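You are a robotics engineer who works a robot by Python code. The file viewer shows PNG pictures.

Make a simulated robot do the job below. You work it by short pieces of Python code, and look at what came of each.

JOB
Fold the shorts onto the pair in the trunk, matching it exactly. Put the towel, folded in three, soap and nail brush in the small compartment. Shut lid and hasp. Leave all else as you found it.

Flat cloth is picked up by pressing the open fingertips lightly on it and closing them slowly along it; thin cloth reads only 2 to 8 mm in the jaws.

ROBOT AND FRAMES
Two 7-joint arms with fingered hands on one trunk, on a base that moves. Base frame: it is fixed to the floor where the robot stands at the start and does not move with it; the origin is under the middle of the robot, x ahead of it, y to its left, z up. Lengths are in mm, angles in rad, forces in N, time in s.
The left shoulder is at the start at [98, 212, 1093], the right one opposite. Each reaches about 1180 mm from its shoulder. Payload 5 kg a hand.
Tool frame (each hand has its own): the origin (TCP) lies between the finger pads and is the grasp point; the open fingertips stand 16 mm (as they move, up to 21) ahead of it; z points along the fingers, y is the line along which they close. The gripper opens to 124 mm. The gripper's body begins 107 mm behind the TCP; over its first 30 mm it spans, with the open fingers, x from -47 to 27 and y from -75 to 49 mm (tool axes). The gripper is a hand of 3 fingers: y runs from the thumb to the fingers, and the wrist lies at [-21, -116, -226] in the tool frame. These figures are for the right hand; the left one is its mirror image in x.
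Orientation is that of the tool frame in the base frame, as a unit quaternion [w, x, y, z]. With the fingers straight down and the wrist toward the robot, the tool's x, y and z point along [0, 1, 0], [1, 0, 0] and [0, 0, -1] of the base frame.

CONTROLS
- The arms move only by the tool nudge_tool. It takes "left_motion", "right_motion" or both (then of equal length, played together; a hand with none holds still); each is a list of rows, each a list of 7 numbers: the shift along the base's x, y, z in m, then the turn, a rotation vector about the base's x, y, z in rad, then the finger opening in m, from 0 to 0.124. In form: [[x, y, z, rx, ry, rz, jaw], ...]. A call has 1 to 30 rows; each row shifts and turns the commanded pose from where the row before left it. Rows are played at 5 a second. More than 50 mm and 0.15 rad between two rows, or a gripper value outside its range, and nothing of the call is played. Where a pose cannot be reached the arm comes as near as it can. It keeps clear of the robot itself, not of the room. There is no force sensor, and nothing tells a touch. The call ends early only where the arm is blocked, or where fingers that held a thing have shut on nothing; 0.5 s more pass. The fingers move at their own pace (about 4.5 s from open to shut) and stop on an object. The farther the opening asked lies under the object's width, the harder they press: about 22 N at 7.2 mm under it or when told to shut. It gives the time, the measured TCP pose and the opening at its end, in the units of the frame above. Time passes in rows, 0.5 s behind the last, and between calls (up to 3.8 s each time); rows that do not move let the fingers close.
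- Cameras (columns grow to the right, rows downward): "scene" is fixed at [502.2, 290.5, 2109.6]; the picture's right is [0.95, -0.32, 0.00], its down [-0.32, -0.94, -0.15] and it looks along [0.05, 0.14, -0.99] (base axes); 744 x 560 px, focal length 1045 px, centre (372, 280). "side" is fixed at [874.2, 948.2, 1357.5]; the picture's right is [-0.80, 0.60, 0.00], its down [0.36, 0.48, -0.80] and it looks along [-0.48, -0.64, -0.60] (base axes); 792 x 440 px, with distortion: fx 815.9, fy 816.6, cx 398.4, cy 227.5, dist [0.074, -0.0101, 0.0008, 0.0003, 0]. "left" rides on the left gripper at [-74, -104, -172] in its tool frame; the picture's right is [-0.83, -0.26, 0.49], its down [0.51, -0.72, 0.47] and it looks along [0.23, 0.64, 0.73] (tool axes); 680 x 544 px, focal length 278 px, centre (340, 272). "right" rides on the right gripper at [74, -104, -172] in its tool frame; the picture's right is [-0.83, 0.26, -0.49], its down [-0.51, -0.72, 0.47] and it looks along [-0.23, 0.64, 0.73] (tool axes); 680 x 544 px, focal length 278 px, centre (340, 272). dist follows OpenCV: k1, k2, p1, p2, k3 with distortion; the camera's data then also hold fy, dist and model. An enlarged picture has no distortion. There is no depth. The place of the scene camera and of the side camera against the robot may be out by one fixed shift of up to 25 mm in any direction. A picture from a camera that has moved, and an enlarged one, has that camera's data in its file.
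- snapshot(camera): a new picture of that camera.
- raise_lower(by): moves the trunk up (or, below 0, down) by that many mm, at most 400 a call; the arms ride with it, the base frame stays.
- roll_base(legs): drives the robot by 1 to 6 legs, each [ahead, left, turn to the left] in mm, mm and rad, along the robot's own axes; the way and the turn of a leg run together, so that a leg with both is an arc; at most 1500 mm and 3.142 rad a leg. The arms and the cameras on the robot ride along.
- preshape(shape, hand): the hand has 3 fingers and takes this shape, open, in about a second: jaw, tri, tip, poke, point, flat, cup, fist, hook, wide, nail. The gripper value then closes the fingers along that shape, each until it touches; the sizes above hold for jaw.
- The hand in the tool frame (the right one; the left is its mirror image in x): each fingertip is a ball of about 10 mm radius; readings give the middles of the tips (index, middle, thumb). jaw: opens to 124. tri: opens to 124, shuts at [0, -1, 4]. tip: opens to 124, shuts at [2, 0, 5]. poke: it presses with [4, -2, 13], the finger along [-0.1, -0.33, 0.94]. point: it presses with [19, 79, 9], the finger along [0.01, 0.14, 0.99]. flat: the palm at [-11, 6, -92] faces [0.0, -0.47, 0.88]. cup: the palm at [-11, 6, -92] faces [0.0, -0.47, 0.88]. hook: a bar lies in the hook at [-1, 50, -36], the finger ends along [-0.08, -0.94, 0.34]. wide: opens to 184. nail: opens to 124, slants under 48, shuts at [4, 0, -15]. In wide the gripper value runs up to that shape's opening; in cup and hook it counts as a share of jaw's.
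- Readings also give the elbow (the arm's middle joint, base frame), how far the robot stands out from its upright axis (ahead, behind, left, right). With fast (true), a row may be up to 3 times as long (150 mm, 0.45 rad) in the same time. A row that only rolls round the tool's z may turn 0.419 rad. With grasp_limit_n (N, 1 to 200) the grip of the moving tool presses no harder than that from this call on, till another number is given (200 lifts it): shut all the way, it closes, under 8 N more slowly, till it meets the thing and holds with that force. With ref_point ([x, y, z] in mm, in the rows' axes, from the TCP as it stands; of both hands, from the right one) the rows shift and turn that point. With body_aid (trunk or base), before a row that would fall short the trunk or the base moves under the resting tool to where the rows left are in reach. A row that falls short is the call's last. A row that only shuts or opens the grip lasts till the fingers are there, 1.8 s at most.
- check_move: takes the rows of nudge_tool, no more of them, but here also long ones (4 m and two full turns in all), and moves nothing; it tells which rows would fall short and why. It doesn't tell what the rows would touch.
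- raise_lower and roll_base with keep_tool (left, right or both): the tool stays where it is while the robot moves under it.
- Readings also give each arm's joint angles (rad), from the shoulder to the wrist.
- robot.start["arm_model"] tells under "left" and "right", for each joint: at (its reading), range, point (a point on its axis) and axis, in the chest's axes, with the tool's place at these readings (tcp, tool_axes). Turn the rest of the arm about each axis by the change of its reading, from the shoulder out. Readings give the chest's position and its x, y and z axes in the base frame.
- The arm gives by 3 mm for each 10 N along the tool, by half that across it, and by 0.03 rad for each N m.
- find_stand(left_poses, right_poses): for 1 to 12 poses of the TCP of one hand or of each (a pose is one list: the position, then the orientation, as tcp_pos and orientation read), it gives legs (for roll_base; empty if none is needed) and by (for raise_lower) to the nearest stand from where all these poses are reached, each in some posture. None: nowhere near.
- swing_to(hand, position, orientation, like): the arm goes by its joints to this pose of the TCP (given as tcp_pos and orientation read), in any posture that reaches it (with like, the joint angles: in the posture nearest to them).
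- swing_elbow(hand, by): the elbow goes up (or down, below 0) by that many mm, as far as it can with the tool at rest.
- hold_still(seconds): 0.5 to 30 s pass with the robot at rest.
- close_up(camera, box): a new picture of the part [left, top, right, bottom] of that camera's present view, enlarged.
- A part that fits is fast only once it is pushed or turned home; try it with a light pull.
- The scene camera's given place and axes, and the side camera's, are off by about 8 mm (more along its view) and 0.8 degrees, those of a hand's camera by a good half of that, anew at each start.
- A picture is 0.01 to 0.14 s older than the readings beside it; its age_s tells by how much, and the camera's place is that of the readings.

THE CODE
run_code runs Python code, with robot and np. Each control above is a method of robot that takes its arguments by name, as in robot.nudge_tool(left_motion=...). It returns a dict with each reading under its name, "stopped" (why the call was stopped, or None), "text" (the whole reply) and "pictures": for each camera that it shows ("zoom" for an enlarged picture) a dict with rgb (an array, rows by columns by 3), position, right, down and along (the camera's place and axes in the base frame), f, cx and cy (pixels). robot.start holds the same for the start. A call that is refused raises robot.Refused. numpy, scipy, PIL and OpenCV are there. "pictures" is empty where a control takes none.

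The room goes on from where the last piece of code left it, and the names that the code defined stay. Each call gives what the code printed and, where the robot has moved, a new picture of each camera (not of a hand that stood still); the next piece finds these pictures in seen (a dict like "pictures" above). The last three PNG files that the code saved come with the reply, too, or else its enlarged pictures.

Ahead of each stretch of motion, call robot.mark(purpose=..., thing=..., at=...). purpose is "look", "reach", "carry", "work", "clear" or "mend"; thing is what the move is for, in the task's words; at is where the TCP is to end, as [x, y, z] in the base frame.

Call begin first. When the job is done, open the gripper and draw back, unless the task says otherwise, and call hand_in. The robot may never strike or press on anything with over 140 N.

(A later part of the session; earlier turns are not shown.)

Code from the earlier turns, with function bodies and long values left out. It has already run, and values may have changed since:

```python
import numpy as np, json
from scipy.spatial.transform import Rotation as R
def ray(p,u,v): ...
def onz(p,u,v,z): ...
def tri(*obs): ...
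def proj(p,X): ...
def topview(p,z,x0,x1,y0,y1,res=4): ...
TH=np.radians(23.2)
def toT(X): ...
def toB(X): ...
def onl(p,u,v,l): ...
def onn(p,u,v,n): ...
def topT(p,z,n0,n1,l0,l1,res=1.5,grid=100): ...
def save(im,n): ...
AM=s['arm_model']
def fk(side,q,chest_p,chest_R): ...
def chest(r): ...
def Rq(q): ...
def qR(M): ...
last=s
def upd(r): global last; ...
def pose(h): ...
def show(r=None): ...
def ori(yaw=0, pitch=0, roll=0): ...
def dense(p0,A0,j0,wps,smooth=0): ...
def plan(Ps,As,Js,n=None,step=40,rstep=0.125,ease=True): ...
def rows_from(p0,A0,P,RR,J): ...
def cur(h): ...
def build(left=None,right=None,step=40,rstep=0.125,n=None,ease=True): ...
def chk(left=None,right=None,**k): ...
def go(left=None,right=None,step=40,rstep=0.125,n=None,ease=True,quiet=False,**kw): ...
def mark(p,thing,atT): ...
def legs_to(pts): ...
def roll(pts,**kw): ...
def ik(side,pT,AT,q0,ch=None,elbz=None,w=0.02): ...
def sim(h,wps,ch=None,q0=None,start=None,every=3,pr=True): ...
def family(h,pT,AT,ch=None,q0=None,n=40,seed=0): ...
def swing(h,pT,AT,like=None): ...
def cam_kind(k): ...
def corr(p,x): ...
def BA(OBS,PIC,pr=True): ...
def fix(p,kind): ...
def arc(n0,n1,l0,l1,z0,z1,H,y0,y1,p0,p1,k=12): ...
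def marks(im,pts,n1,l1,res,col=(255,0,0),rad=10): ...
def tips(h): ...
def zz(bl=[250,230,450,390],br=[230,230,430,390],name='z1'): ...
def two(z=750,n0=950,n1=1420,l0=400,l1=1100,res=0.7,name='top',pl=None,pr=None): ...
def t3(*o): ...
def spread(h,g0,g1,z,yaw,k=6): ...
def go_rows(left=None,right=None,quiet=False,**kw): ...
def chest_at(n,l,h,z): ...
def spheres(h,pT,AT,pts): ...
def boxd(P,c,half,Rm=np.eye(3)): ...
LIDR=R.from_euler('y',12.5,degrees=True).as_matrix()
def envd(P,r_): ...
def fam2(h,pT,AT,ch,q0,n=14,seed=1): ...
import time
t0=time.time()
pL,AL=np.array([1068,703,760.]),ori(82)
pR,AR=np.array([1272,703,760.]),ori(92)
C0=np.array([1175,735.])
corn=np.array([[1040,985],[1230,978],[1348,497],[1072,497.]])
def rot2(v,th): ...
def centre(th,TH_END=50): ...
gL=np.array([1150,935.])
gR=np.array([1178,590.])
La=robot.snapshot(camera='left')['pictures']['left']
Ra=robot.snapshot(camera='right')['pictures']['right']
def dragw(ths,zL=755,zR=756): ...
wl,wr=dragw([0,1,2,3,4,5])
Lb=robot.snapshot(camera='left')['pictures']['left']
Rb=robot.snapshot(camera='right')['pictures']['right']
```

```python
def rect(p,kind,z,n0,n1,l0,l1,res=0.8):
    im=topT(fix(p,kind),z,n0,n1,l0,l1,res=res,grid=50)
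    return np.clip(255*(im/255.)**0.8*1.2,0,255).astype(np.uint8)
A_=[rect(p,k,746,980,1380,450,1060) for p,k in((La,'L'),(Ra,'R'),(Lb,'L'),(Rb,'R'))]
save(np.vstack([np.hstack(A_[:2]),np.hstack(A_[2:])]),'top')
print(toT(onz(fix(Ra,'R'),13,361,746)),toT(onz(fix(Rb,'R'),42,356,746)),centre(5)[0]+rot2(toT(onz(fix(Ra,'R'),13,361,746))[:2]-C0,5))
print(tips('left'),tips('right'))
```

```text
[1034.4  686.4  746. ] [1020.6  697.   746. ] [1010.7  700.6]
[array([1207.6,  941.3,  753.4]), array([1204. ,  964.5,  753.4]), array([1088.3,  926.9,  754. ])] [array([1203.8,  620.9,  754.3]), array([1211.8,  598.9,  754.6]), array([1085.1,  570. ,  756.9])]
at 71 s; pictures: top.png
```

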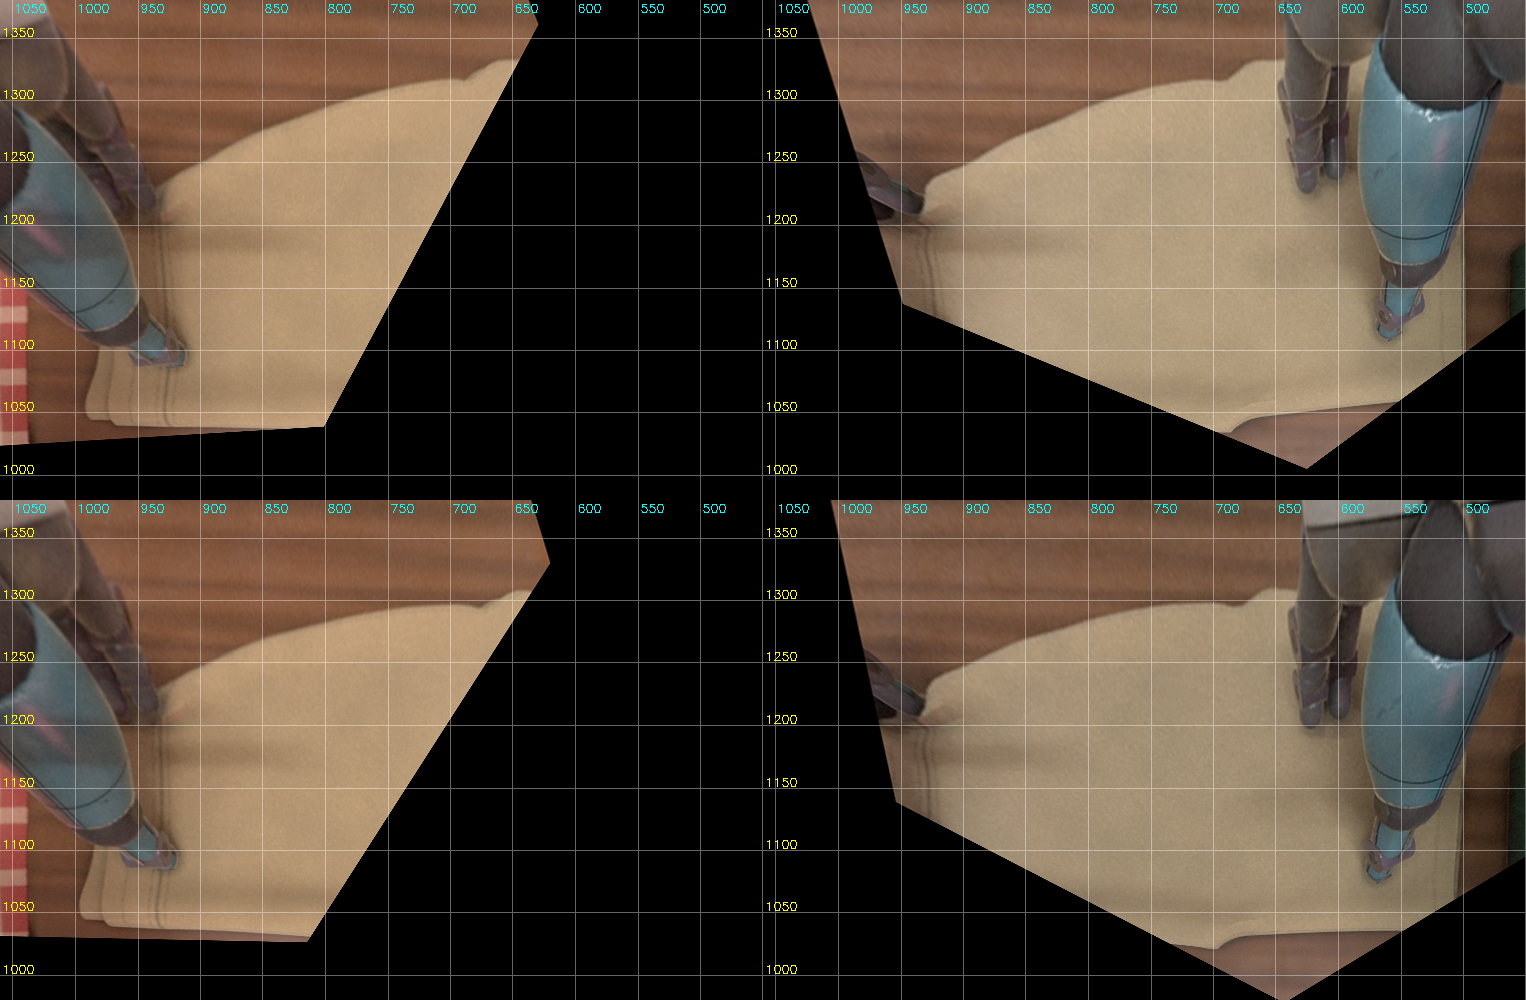

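```python
def dragw(ths,zL=755,zR=756,pL=0.6,pR=1.3):
    wl=[];wr=[]
    for th in ths:
        c=centre(th)[0]
        wl.append(([*(c+rot2(gL-C0,th)),zL],ori(15-th,pL)));wr.append(([*(c+rot2(gR-C0,th)),zR],ori(25-th,pR)))
    return wl,wr
wl,wr=dragw([5.3,6,7.5,9,11,13,15,17,18])
r=go_rows(left=wl,right=wr)
print(tips('left'),tips('right'))
Lb=robot.snapshot(camera='left')['pictures']['left'];Rb=robot.snapshot(camera='right')['pictures']['right']
A_=[rect(p,k,746,880,1380,450,1060) for p,k in((Lb,'L'),(Rb,'R'))]
save(np.hstack(A_),'top')
print('crotch expected',centre(18)[0]+rot2(np.array([1034.4,686.4])-C0,18))
```

```text
t 73.5 stopped None base [369. 689.] -0.011 chest [ 365.   686.7 1371. ] stands [860.0, 260.0, 480.0, 460.0]
  left [1141.3  942.   757.6] gap 100.5 y [1.0, -0.05, 0.01] z [0.01, 0.01, -1.0] elb [ 595.4 1079.8  975.2] q [0.58, 0.42, -0.39, 1.41, 0.34, -1.02, 0.29]
  right [1062.2  605.2  760.2] gap 105.6 y [0.99, 0.12, 0.02] z [0.02, -0.0, -1.0] elb [583.6 315.7 961.8] q [0.58, 0.38, -0.7, 1.62, 0.18, -1.12, 0.6]
[array([1199.7,  931.5,  752.9]), array([1202.6,  954. ,  754.1]), array([1081. ,  945.3,  753.1])] [array([1119.6,  620.1,  756.8]), array([1124.5,  597.5,  756.6]), array([1001.1,  597. ,  755. ])]
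crotch expected [954.3 742. ]
at 74 s; pictures: scene, right, left, side, top.png
```

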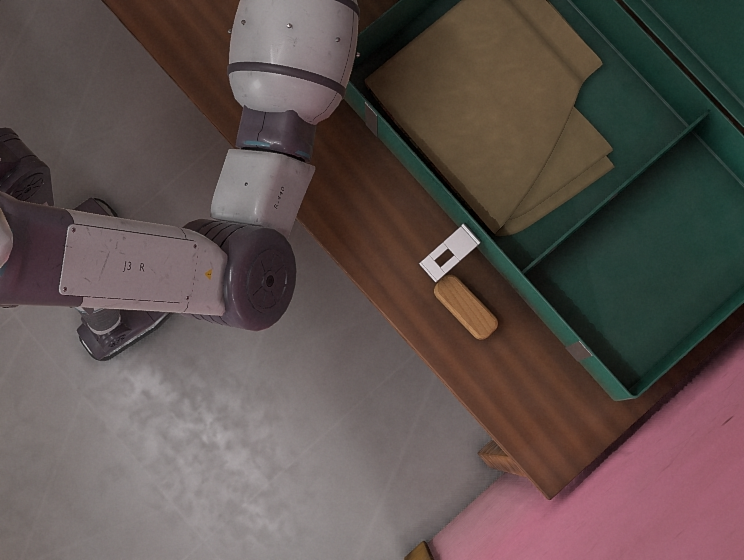

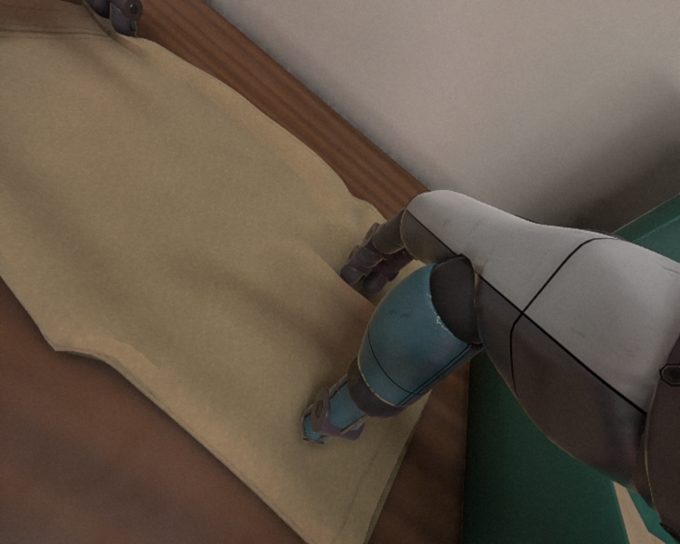

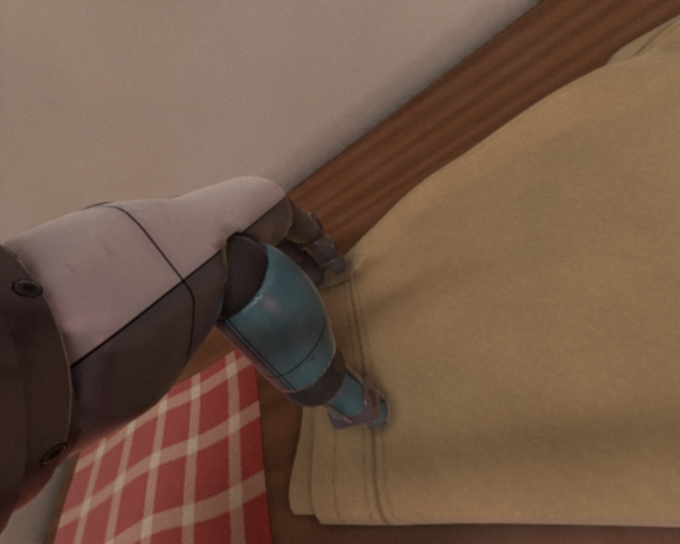

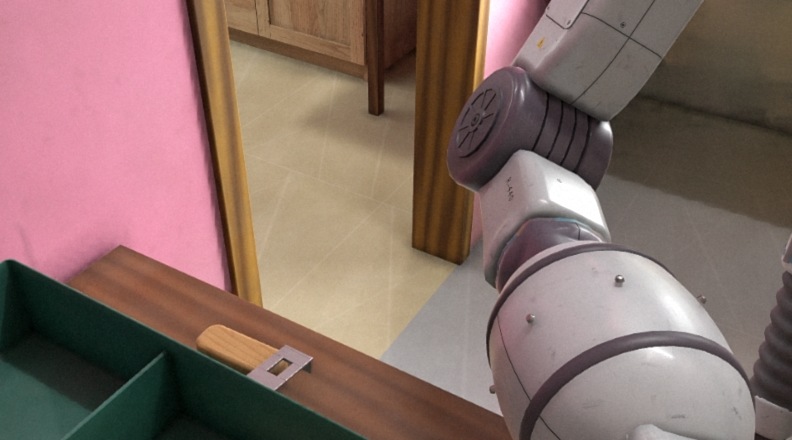

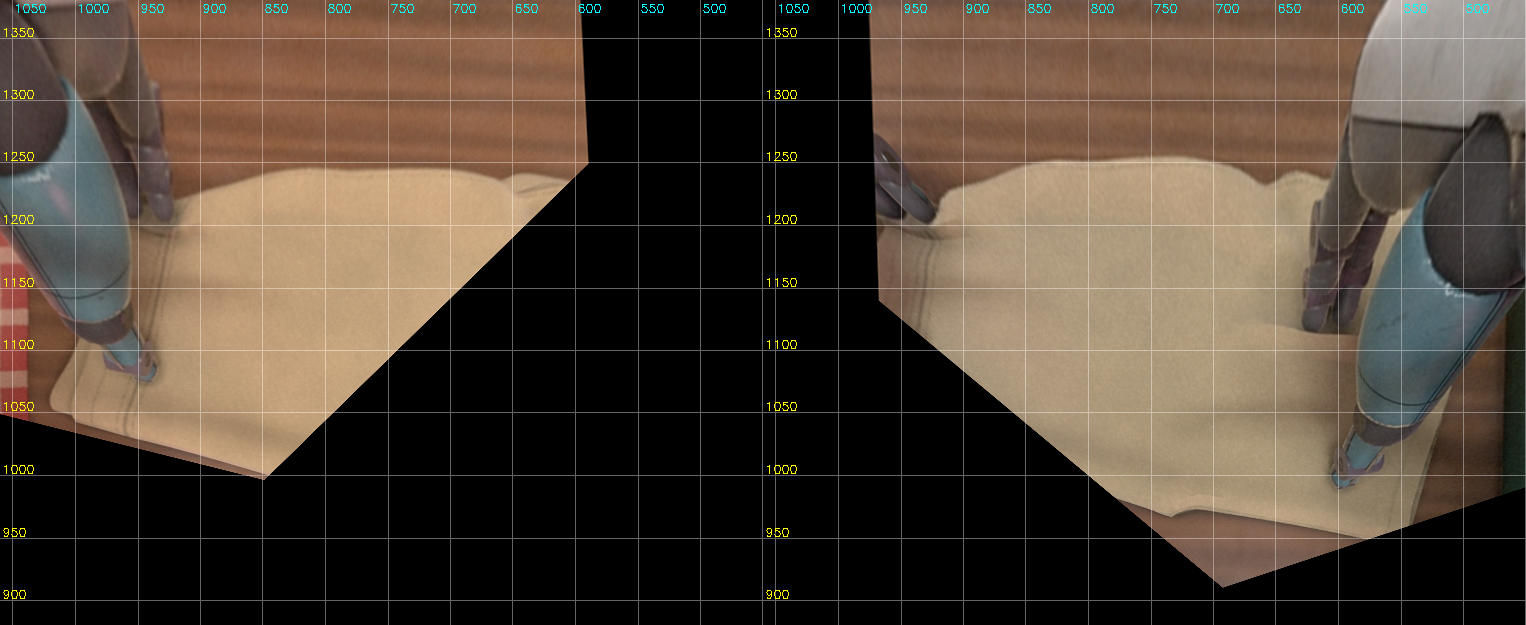

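```python
ths=[19,20.5,22.5,24.5,26.5,28.5,30.5,32.5,34.5,36.5,38.5,40.5,42.5,44.5,46,47]
wl,wr=dragw(ths,zL=755,zR=757,pL=0.6,pR=1.3)
wr=[(w[0],w[1],min(122,110+4*(i+1))) for i,w in enumerate(wr)]
r=go_rows(left=wl,right=wr)
print(tips('left'),tips('right'))
Lb=robot.snapshot(camera='left')['pictures']['left'];Rb=robot.snapshot(camera='right')['pictures']['right']
A_=[rect(p,k,746,700,1300,450,1060) for p,k in((Lb,'L'),(Rb,'R'))]
save(np.hstack(A_),'top')
print('crotch expected',centre(47)[0]+rot2(np.array([1034.4,686.4])-C0,47))
```

```text
t 77.3 stopped None base [369. 689.] -0.011 chest [ 364.4  687.1 1371.6] stands [840.0, 260.0, 520.0, 390.0]
  left [1116.2  909.1  757. ] gap 93.4 y [0.85, -0.53, 0.01] z [0.01, -0.0, -1.0] elb [ 604.6 1118.5 1000.8] q [0.63, 0.52, -0.51, 1.38, 0.81, -0.96, -0.26]
  right [883.4 652.2 759. ] gap 116.8 y [0.93, -0.38, 0.03] z [0.03, -0.02, -1.0] elb [448.  377.1 902.9] q [0.26, 0.26, -0.73, 1.94, -0.36, -1.53, 1.1]
[array([1159.1,  872.7,  752.6]), array([1172.7,  893.1,  752.4]), array([1067.2,  940. ,  753.6])] [array([951.8, 634.2, 757.4]), array([943.1, 611.9, 756.5]), array([817.7, 678.7, 755.1])]
crotch expected [855.6 823.5]
at 78 s; pictures: scene, right, left, side, top.png
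```

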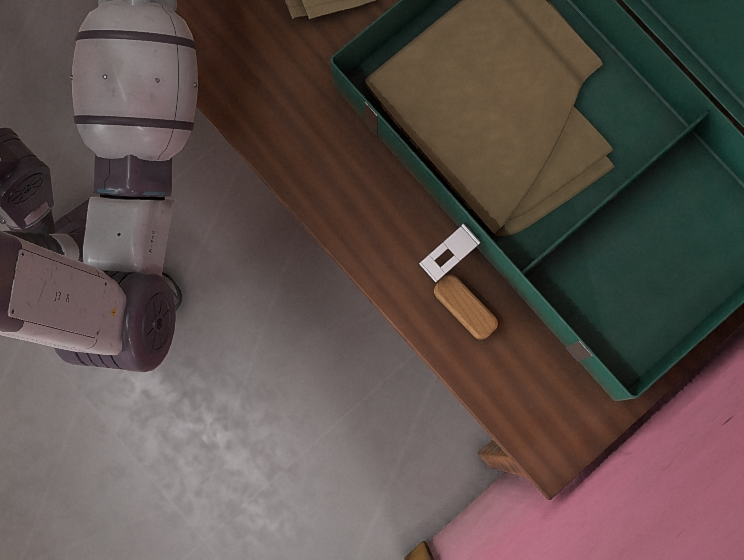

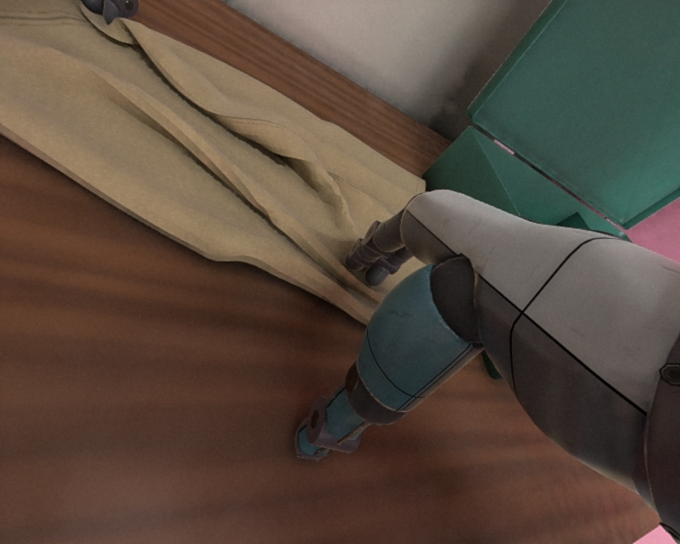

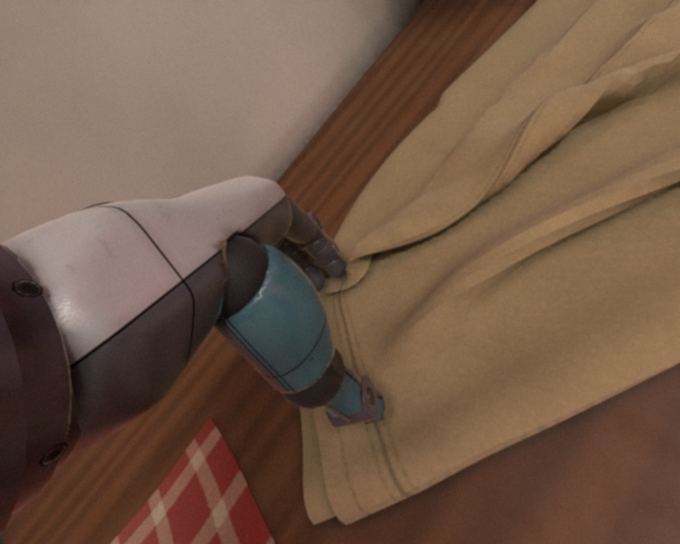

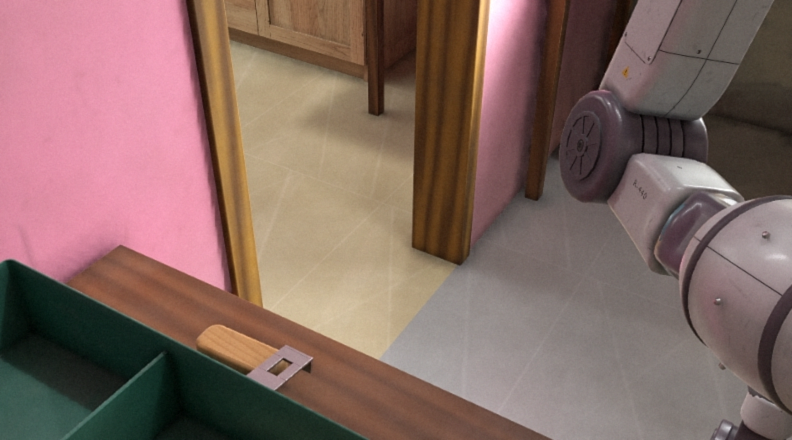

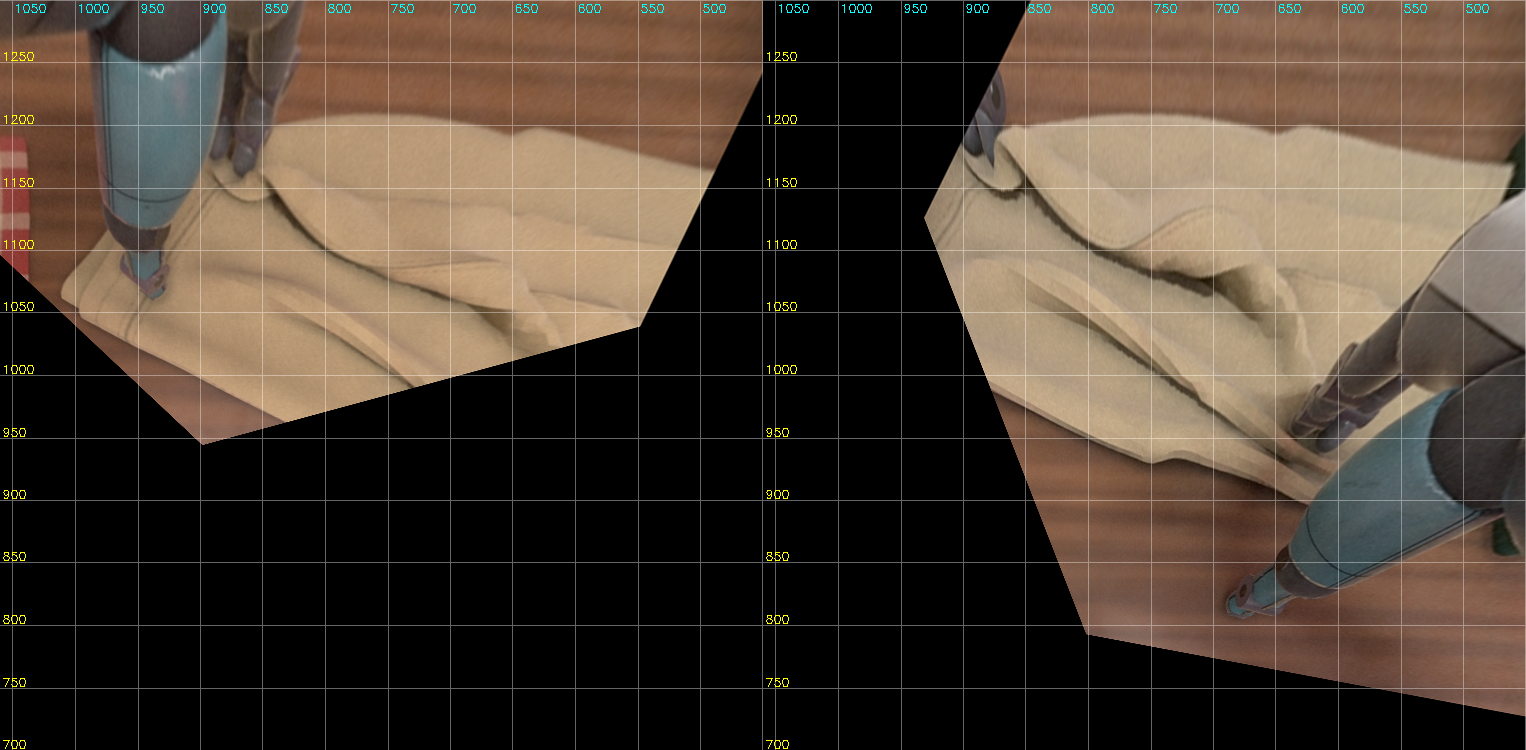

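```python
def zoom(cam,box,name,g=0.8):
    z=robot.close_up(camera=cam,box=box)['pictures']['zoom']
    save(np.clip(255*(z['rgb']/255.)**g*1.1,0,255).astype(np.uint8),name);return z
z1=zoom('right',[200,90,450,340],'z1');z2=zoom('left',[260,0,680,336],'z2');z3=zoom('scene',[260,0,420,120],'z3')
```

```text
at 80 s; pictures: z1.png, z2.png, z3.png
```

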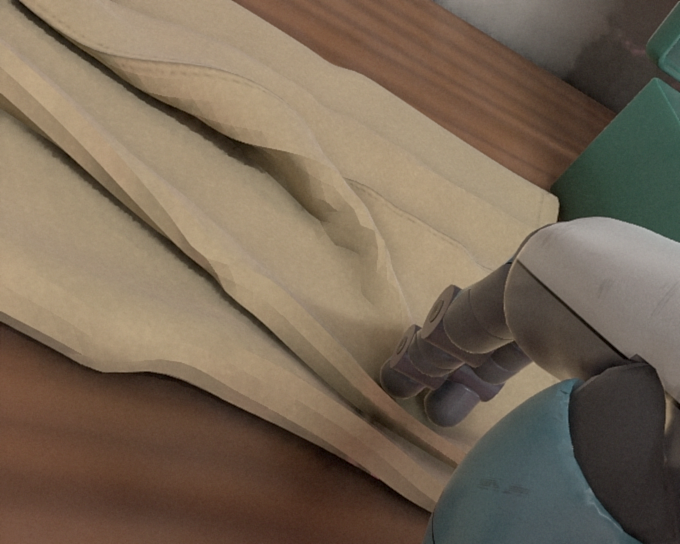

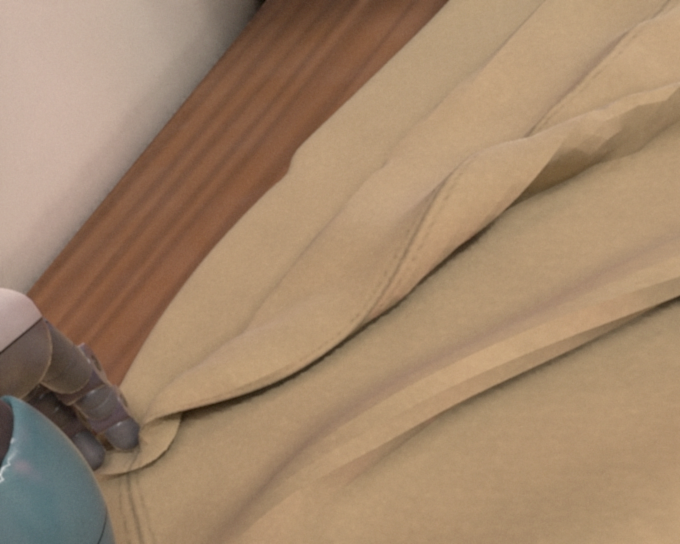

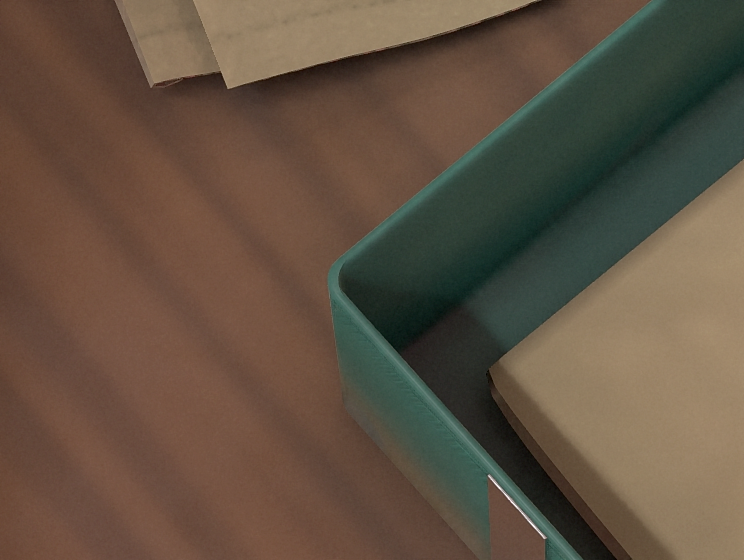

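```python
fR=np.mean(np.array(last['right_fingertips'][:2]),0);print(fR)
pc,Ac=cur('right');f0=pc+Ac@fR;print(f0)
def atf(f,A,off): return (np.array(f,float)-A@off,A)
wr=[atf([f0[0],f0[1],f0[2]-0.3],ori(-22,-3),fR),atf([f0[0]+2,f0[1],f0[2]-0.7],ori(-22,-8),fR)]
for t in np.linspace(0,1,9)[1:]:
    wr.append(atf([f0[0]+2+88*t,f0[1]-16*t,f0[2]-0.9],ori(-22+10*t,-8),fR))
wl=dragw([47,46.5]+list(np.linspace(46,34,8)))[0]
mark('mend','shorts',wr[-1][0])
r=go_rows(left=wl,right=wr)
print(tips('left'),tips('right'))
def both(z=746,n0=800,n1=1300,l0=450,l1=1060,res=0.8):
    Lb=robot.snapshot(camera='left')['pictures']['left'];Rb=robot.snapshot(camera='right')['pictures']['right']
    save(np.hstack([rect(p,k,z,n0,n1,l0,l1,res) for p,k in((Lb,'L'),(Rb,'R'))]),'top');return Lb,Rb
_=both()
```

```text
[-3.  70.2  4.3]
[947.1 623.7 754.2]
t 82.8 stopped None base [369. 689.] -0.011 chest [ 364.6  686.5 1371.4] stands [850.0, 260.0, 520.0, 400.0]
  left [1129.5  935.7  757.1] gap 93.1 y [0.94, -0.33, 0.01] z [0.01, -0.0, -1.0] elb [ 597.7 1110.3  993. ] q [0.61, 0.5, -0.46, 1.39, 0.63, -0.96, -0.03]
  right [970.4 624.4 769.1] gap 113.8 y [0.97, -0.21, -0.14] z [-0.13, 0.02, -0.99] elb [532.1 368.  925. ] q [0.44, 0.26, -0.61, 1.78, -0.01, -1.5, 0.83]
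[array([1179.4,  909.8,  752.7]), array([1187.1,  932.7,  752. ]), array([1073.5,  953.3,  752.5])] [array([1039.2,  617.6,  755.8]), array([1035.9,  593. ,  755.4]), array([901.5, 639.1, 777.1])]
at 83 s; pictures: scene, right, left, side, top.png
```

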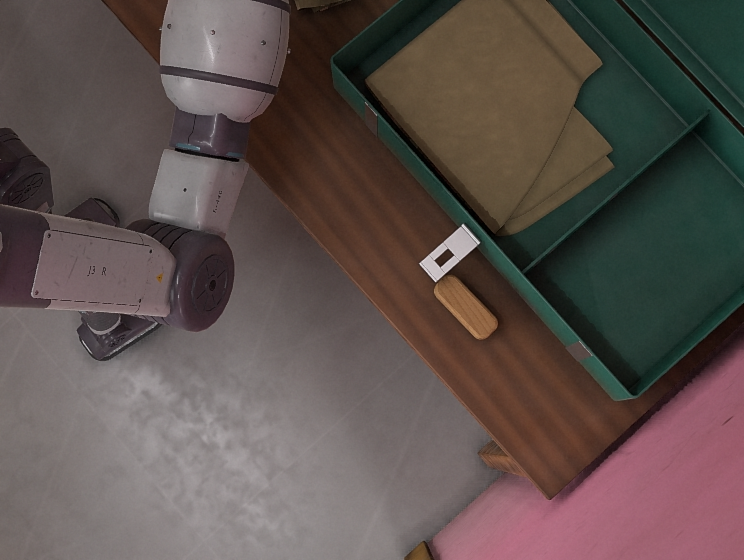

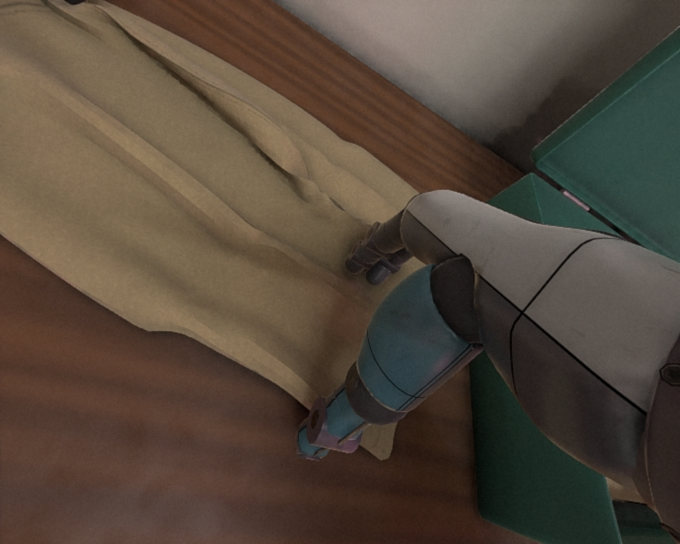

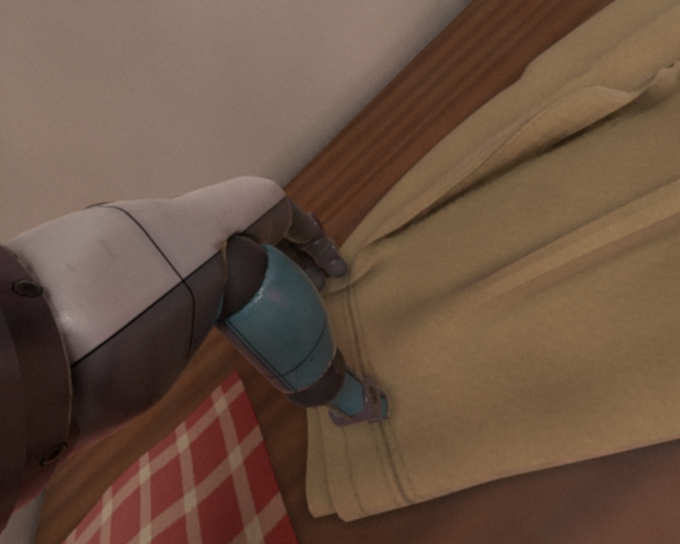

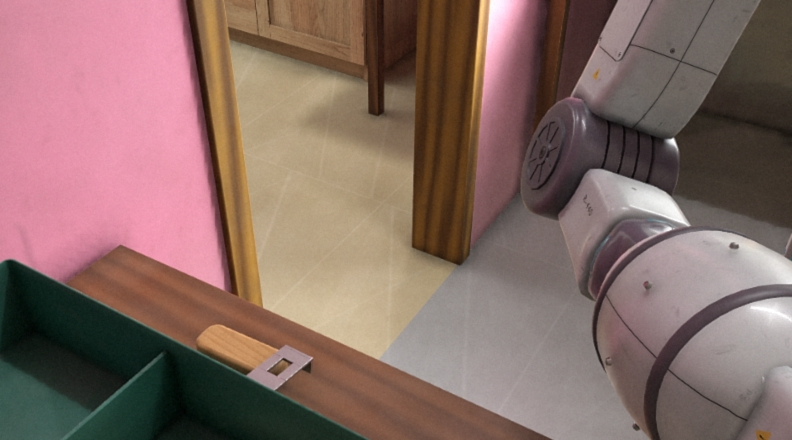

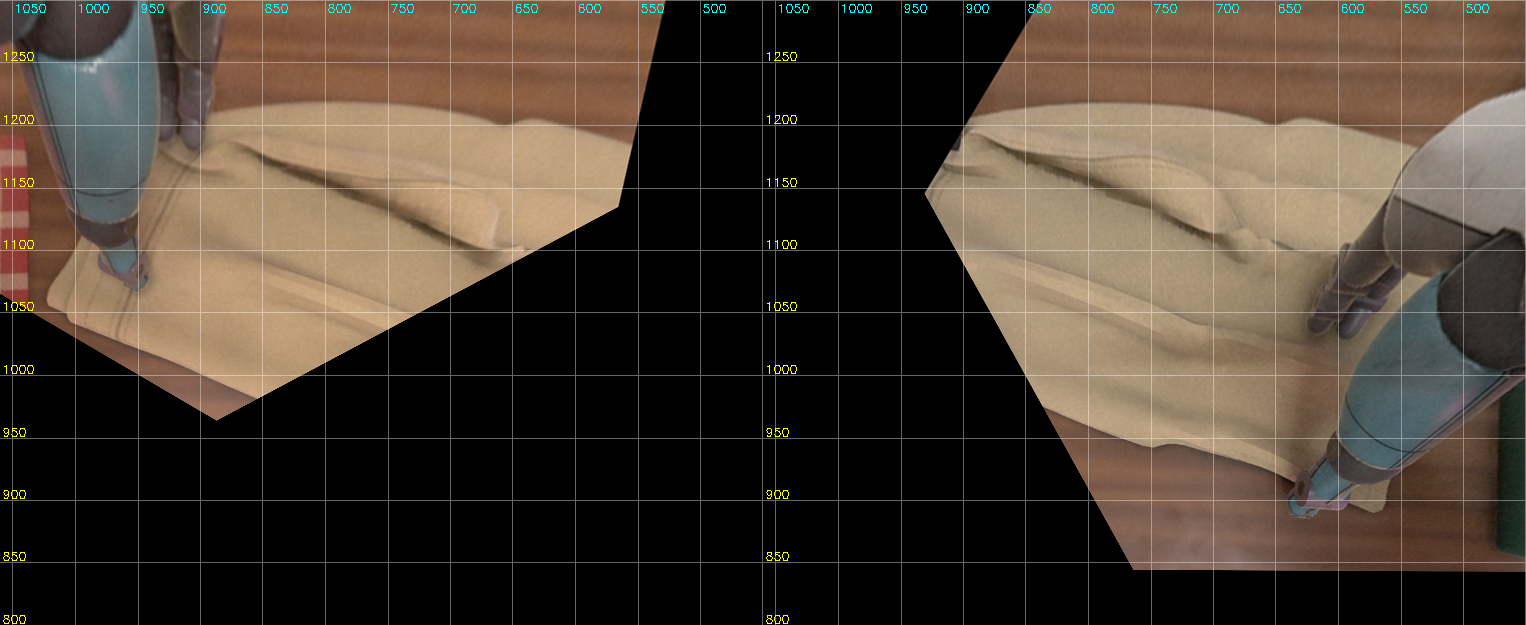

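```python
wr=[]
for t in np.linspace(0,1,7)[1:]:
    wr.append(atf([f0[0]+90+55*t,f0[1]-16-4*t,f0[2]-0.9],ori(-12+4*t,-8),fR))
wl=dragw(list(np.linspace(32.5,24,6)))[0]
mark('mend','shorts',wr[-1][0])
r=go_rows(left=wl,right=wr)
print(tips('left'),tips('right'))
_=both()
```

```text
t 84.8 stopped None base [369. 689.] -0.011 chest [ 364.4  686.7 1371.5] stands [860.0, 260.0, 500.0, 400.0]
  left [1136.7  945.6  757.2] gap 93.1 y [0.99, -0.16, 0.01] z [0.01, -0.0, -1.0] elb [ 594.5 1095.3  983. ] q [0.59, 0.46, -0.41, 1.4, 0.47, -0.99, 0.16]
  right [1024.5  616.1  769.3] gap 113.8 y [0.98, -0.14, -0.14] z [-0.14, 0.01, -0.99] elb [571.8 371.9 939.1] q [0.53, 0.26, -0.6, 1.66, 0.07, -1.43, 0.73]
[array([1190.4,  928.7,  752.9]), array([1193.9,  952.6,  752.2]), array([1078.6,  955.7,  752.1])] [array([1093.5,  614. ,  755.8]), array([1090.5,  590. ,  754.8]), array([954.8, 626.2, 777.6])]
at 85 s; pictures: scene, right, left, side, top.png
```

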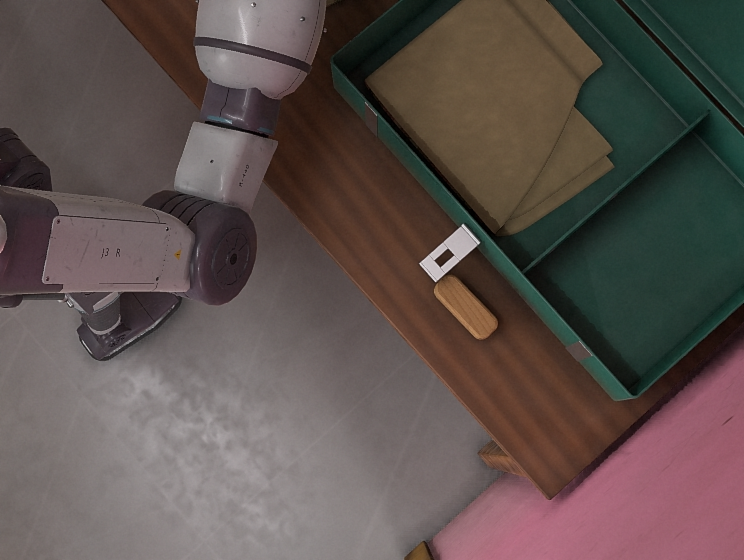

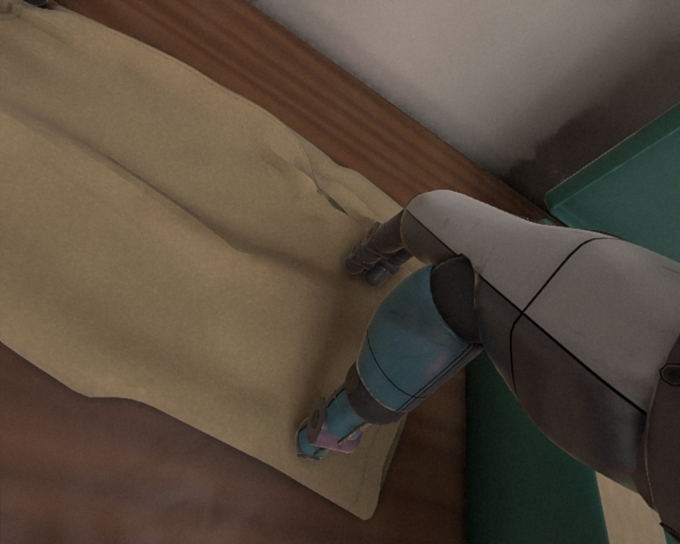

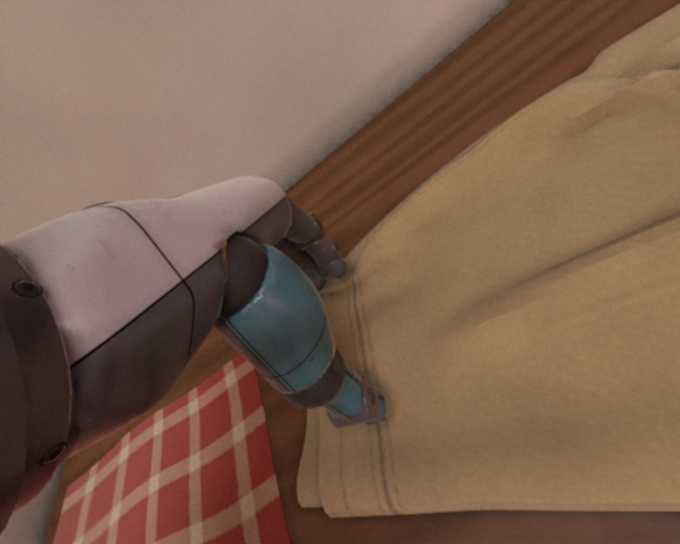

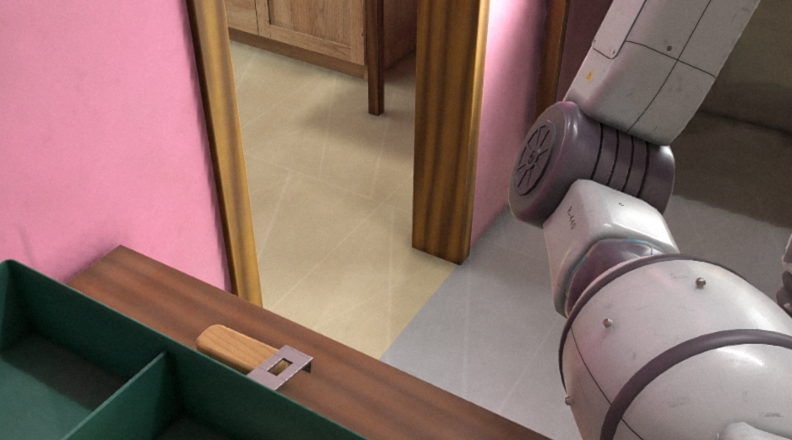

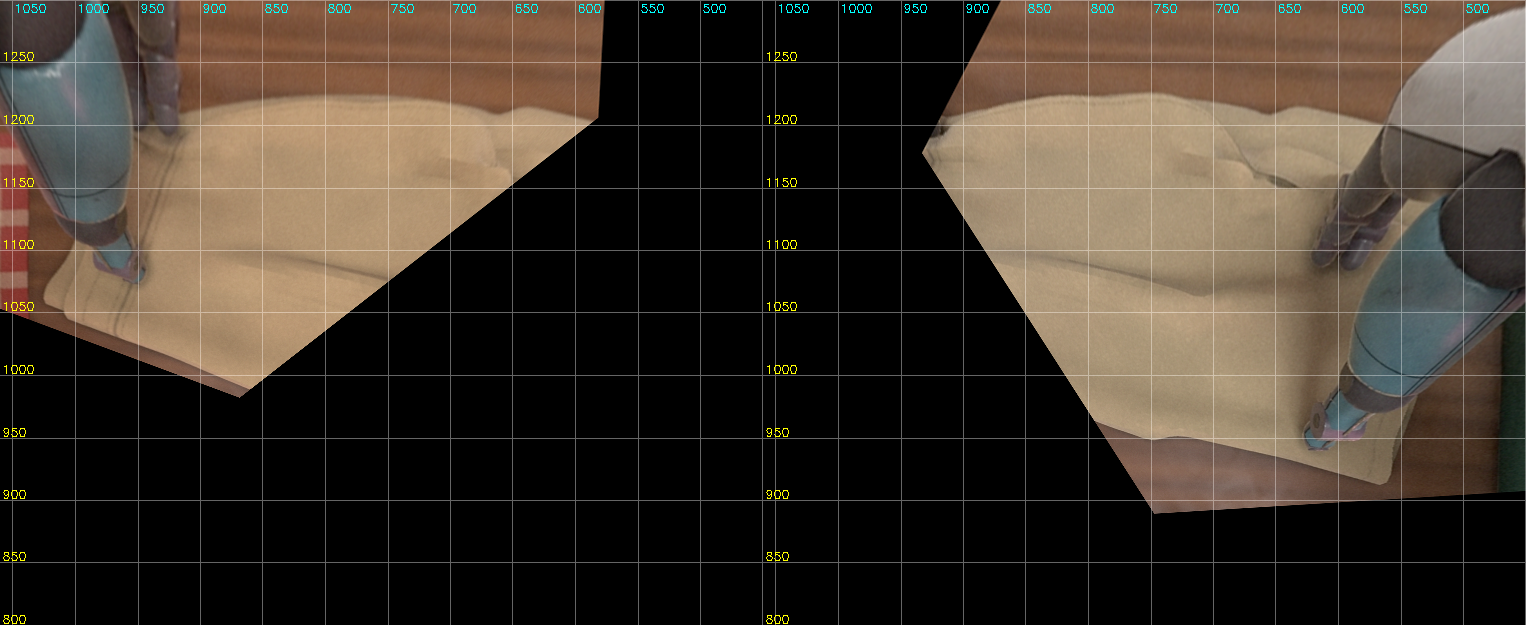

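```python
mark('mend','shorts',[1085,625,800])
r=go(right=[([1030,616,795],ori(-8,-4),100),([1085,628,805],ori(-10,7),8)],n=18,ease=False)
Rb=robot.snapshot(camera='right')['pictures']['right']
z1=zoom('right',[200,130,470,346],'z1');z2=zoom('left',[480,0,680,160],'z2')
_=both()
```

```text
t 89.2 stopped None base [369. 689.] -0.011 chest [ 364.2  686.6 1371.7] stands [860.0, 260.0, 500.0, 390.0]
  left [1136.9  945.5  757.2] gap 93.1 y [0.99, -0.16, 0.01] z [0.01, -0.0, -1.0] elb [ 594.5 1095.3  983. ] q [0.59, 0.46, -0.42, 1.4, 0.47, -0.99, 0.16]
  right [1085.1  627.1  806.6] gap 10.9 y [0.98, -0.17, 0.12] z [0.12, -0.03, -0.99] elb [583.5 381.7 942.8] q [0.56, 0.24, -0.64, 1.65, -0.14, -1.28, 0.83]
at 89 s; pictures: scene, right, side, z1.png, z2.png, top.png
```

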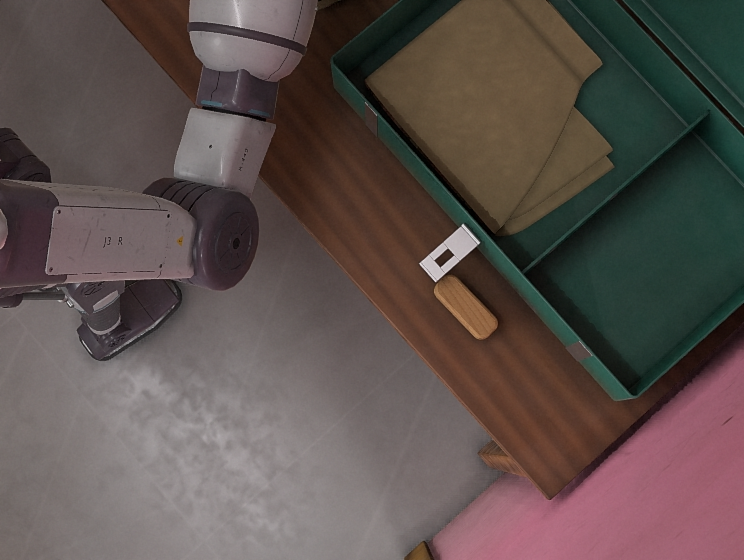

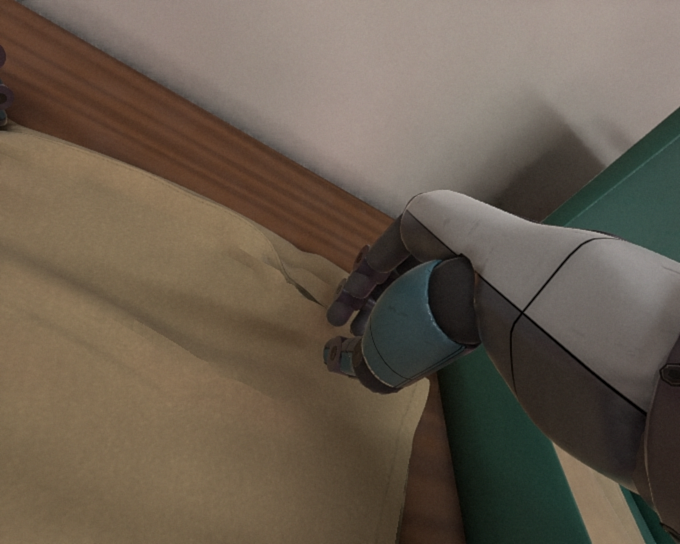

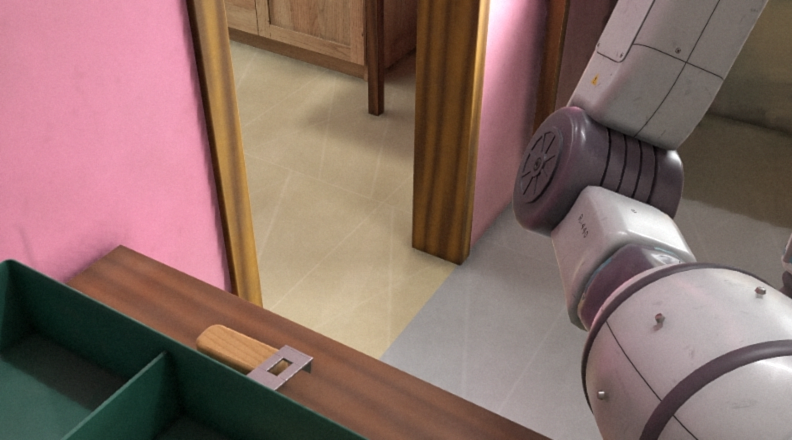

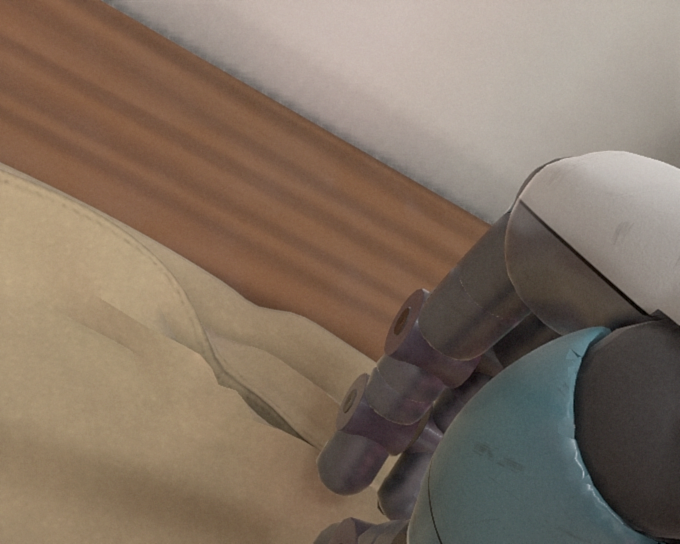

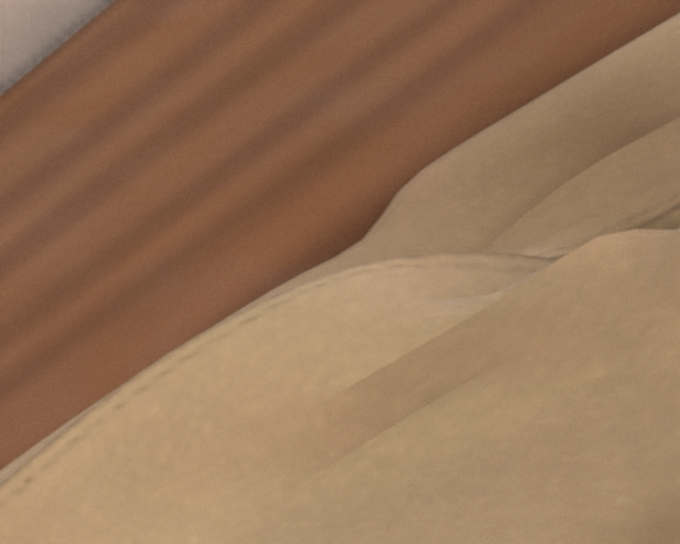

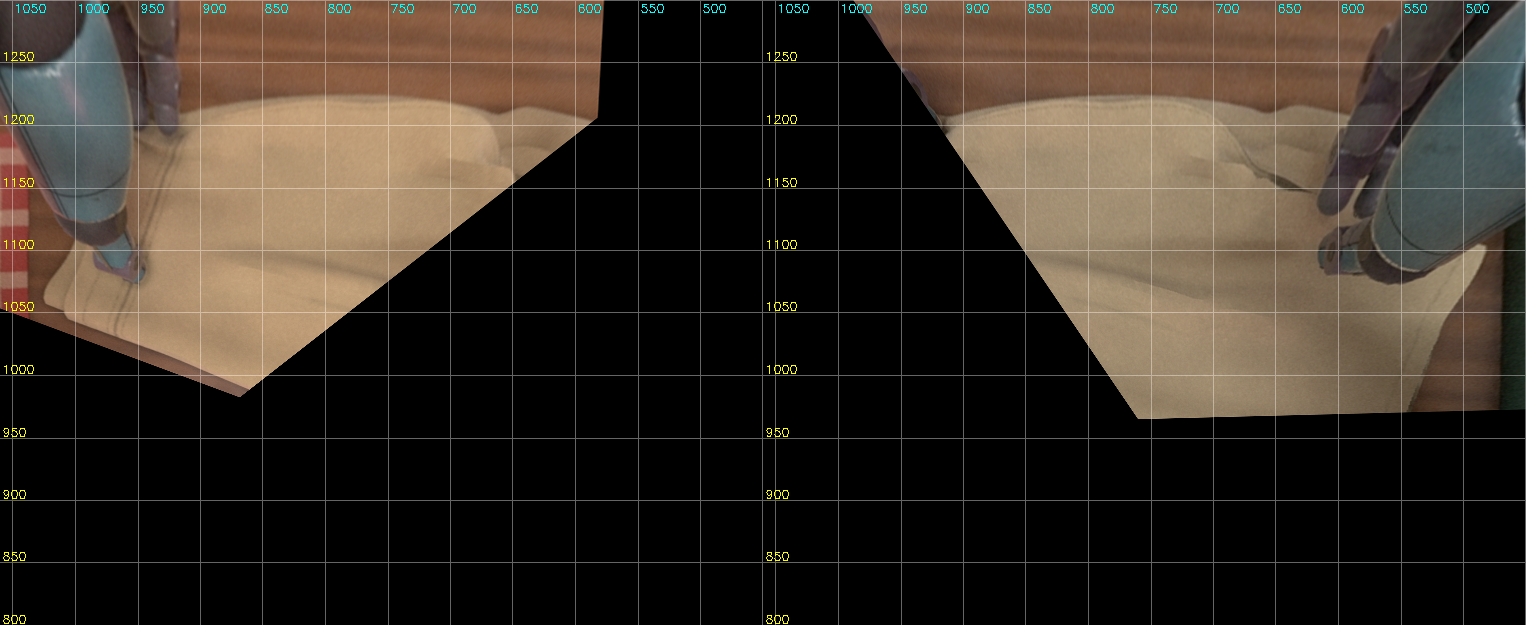

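```python
mark('mend','shorts',[1135,607,758])
r=go(right=[([1078,620,775],ori(-12,6),8),([1078,620,758],)],step=15,quiet=True);print(pose('right')[0],tips('right'))
r=go_rows(right=spread('right',8,124,758,-12,23))
print(tips('right'))
z1=zoom('right',[200,130,470,346],'z1');z2=zoom('left',[480,0,680,160],'z2')
_=both()
```

```text
[1078.1  619.7  760.9] [array([1093.8,  624.5,  757. ]), array([1087.7,  602.1,  757.5]), array([1064. ,  622.8,  755.6])]
t 95.8 stopped None base [369. 689.] -0.011 chest [ 364.9  686.8 1370.8] stands [860.0, 260.0, 500.0, 380.0]
  left [1137.2  945.6  757.5] gap 93.1 y [0.99, -0.16, 0.01] z [0.01, -0.0, -1.0] elb [ 595.  1096.3  983.1] q [0.59, 0.46, -0.41, 1.4, 0.46, -0.99, 0.16]
  right [1135.4  608.   760.2] gap 117.1 y [0.98, -0.21, 0.03] z [0.03, -0.01, -1.0] elb [628.8 390.8 964. ] q [0.66, 0.22, -0.64, 1.4, -0.04, -1.21, 0.84]
[array([1205.2,  602.3,  757.3]), array([1202. ,  577.4,  757.1]), array([1061. ,  624.1,  756.5])]
at 96 s; pictures: scene, right, side, z1.png, z2.png, top.png
```

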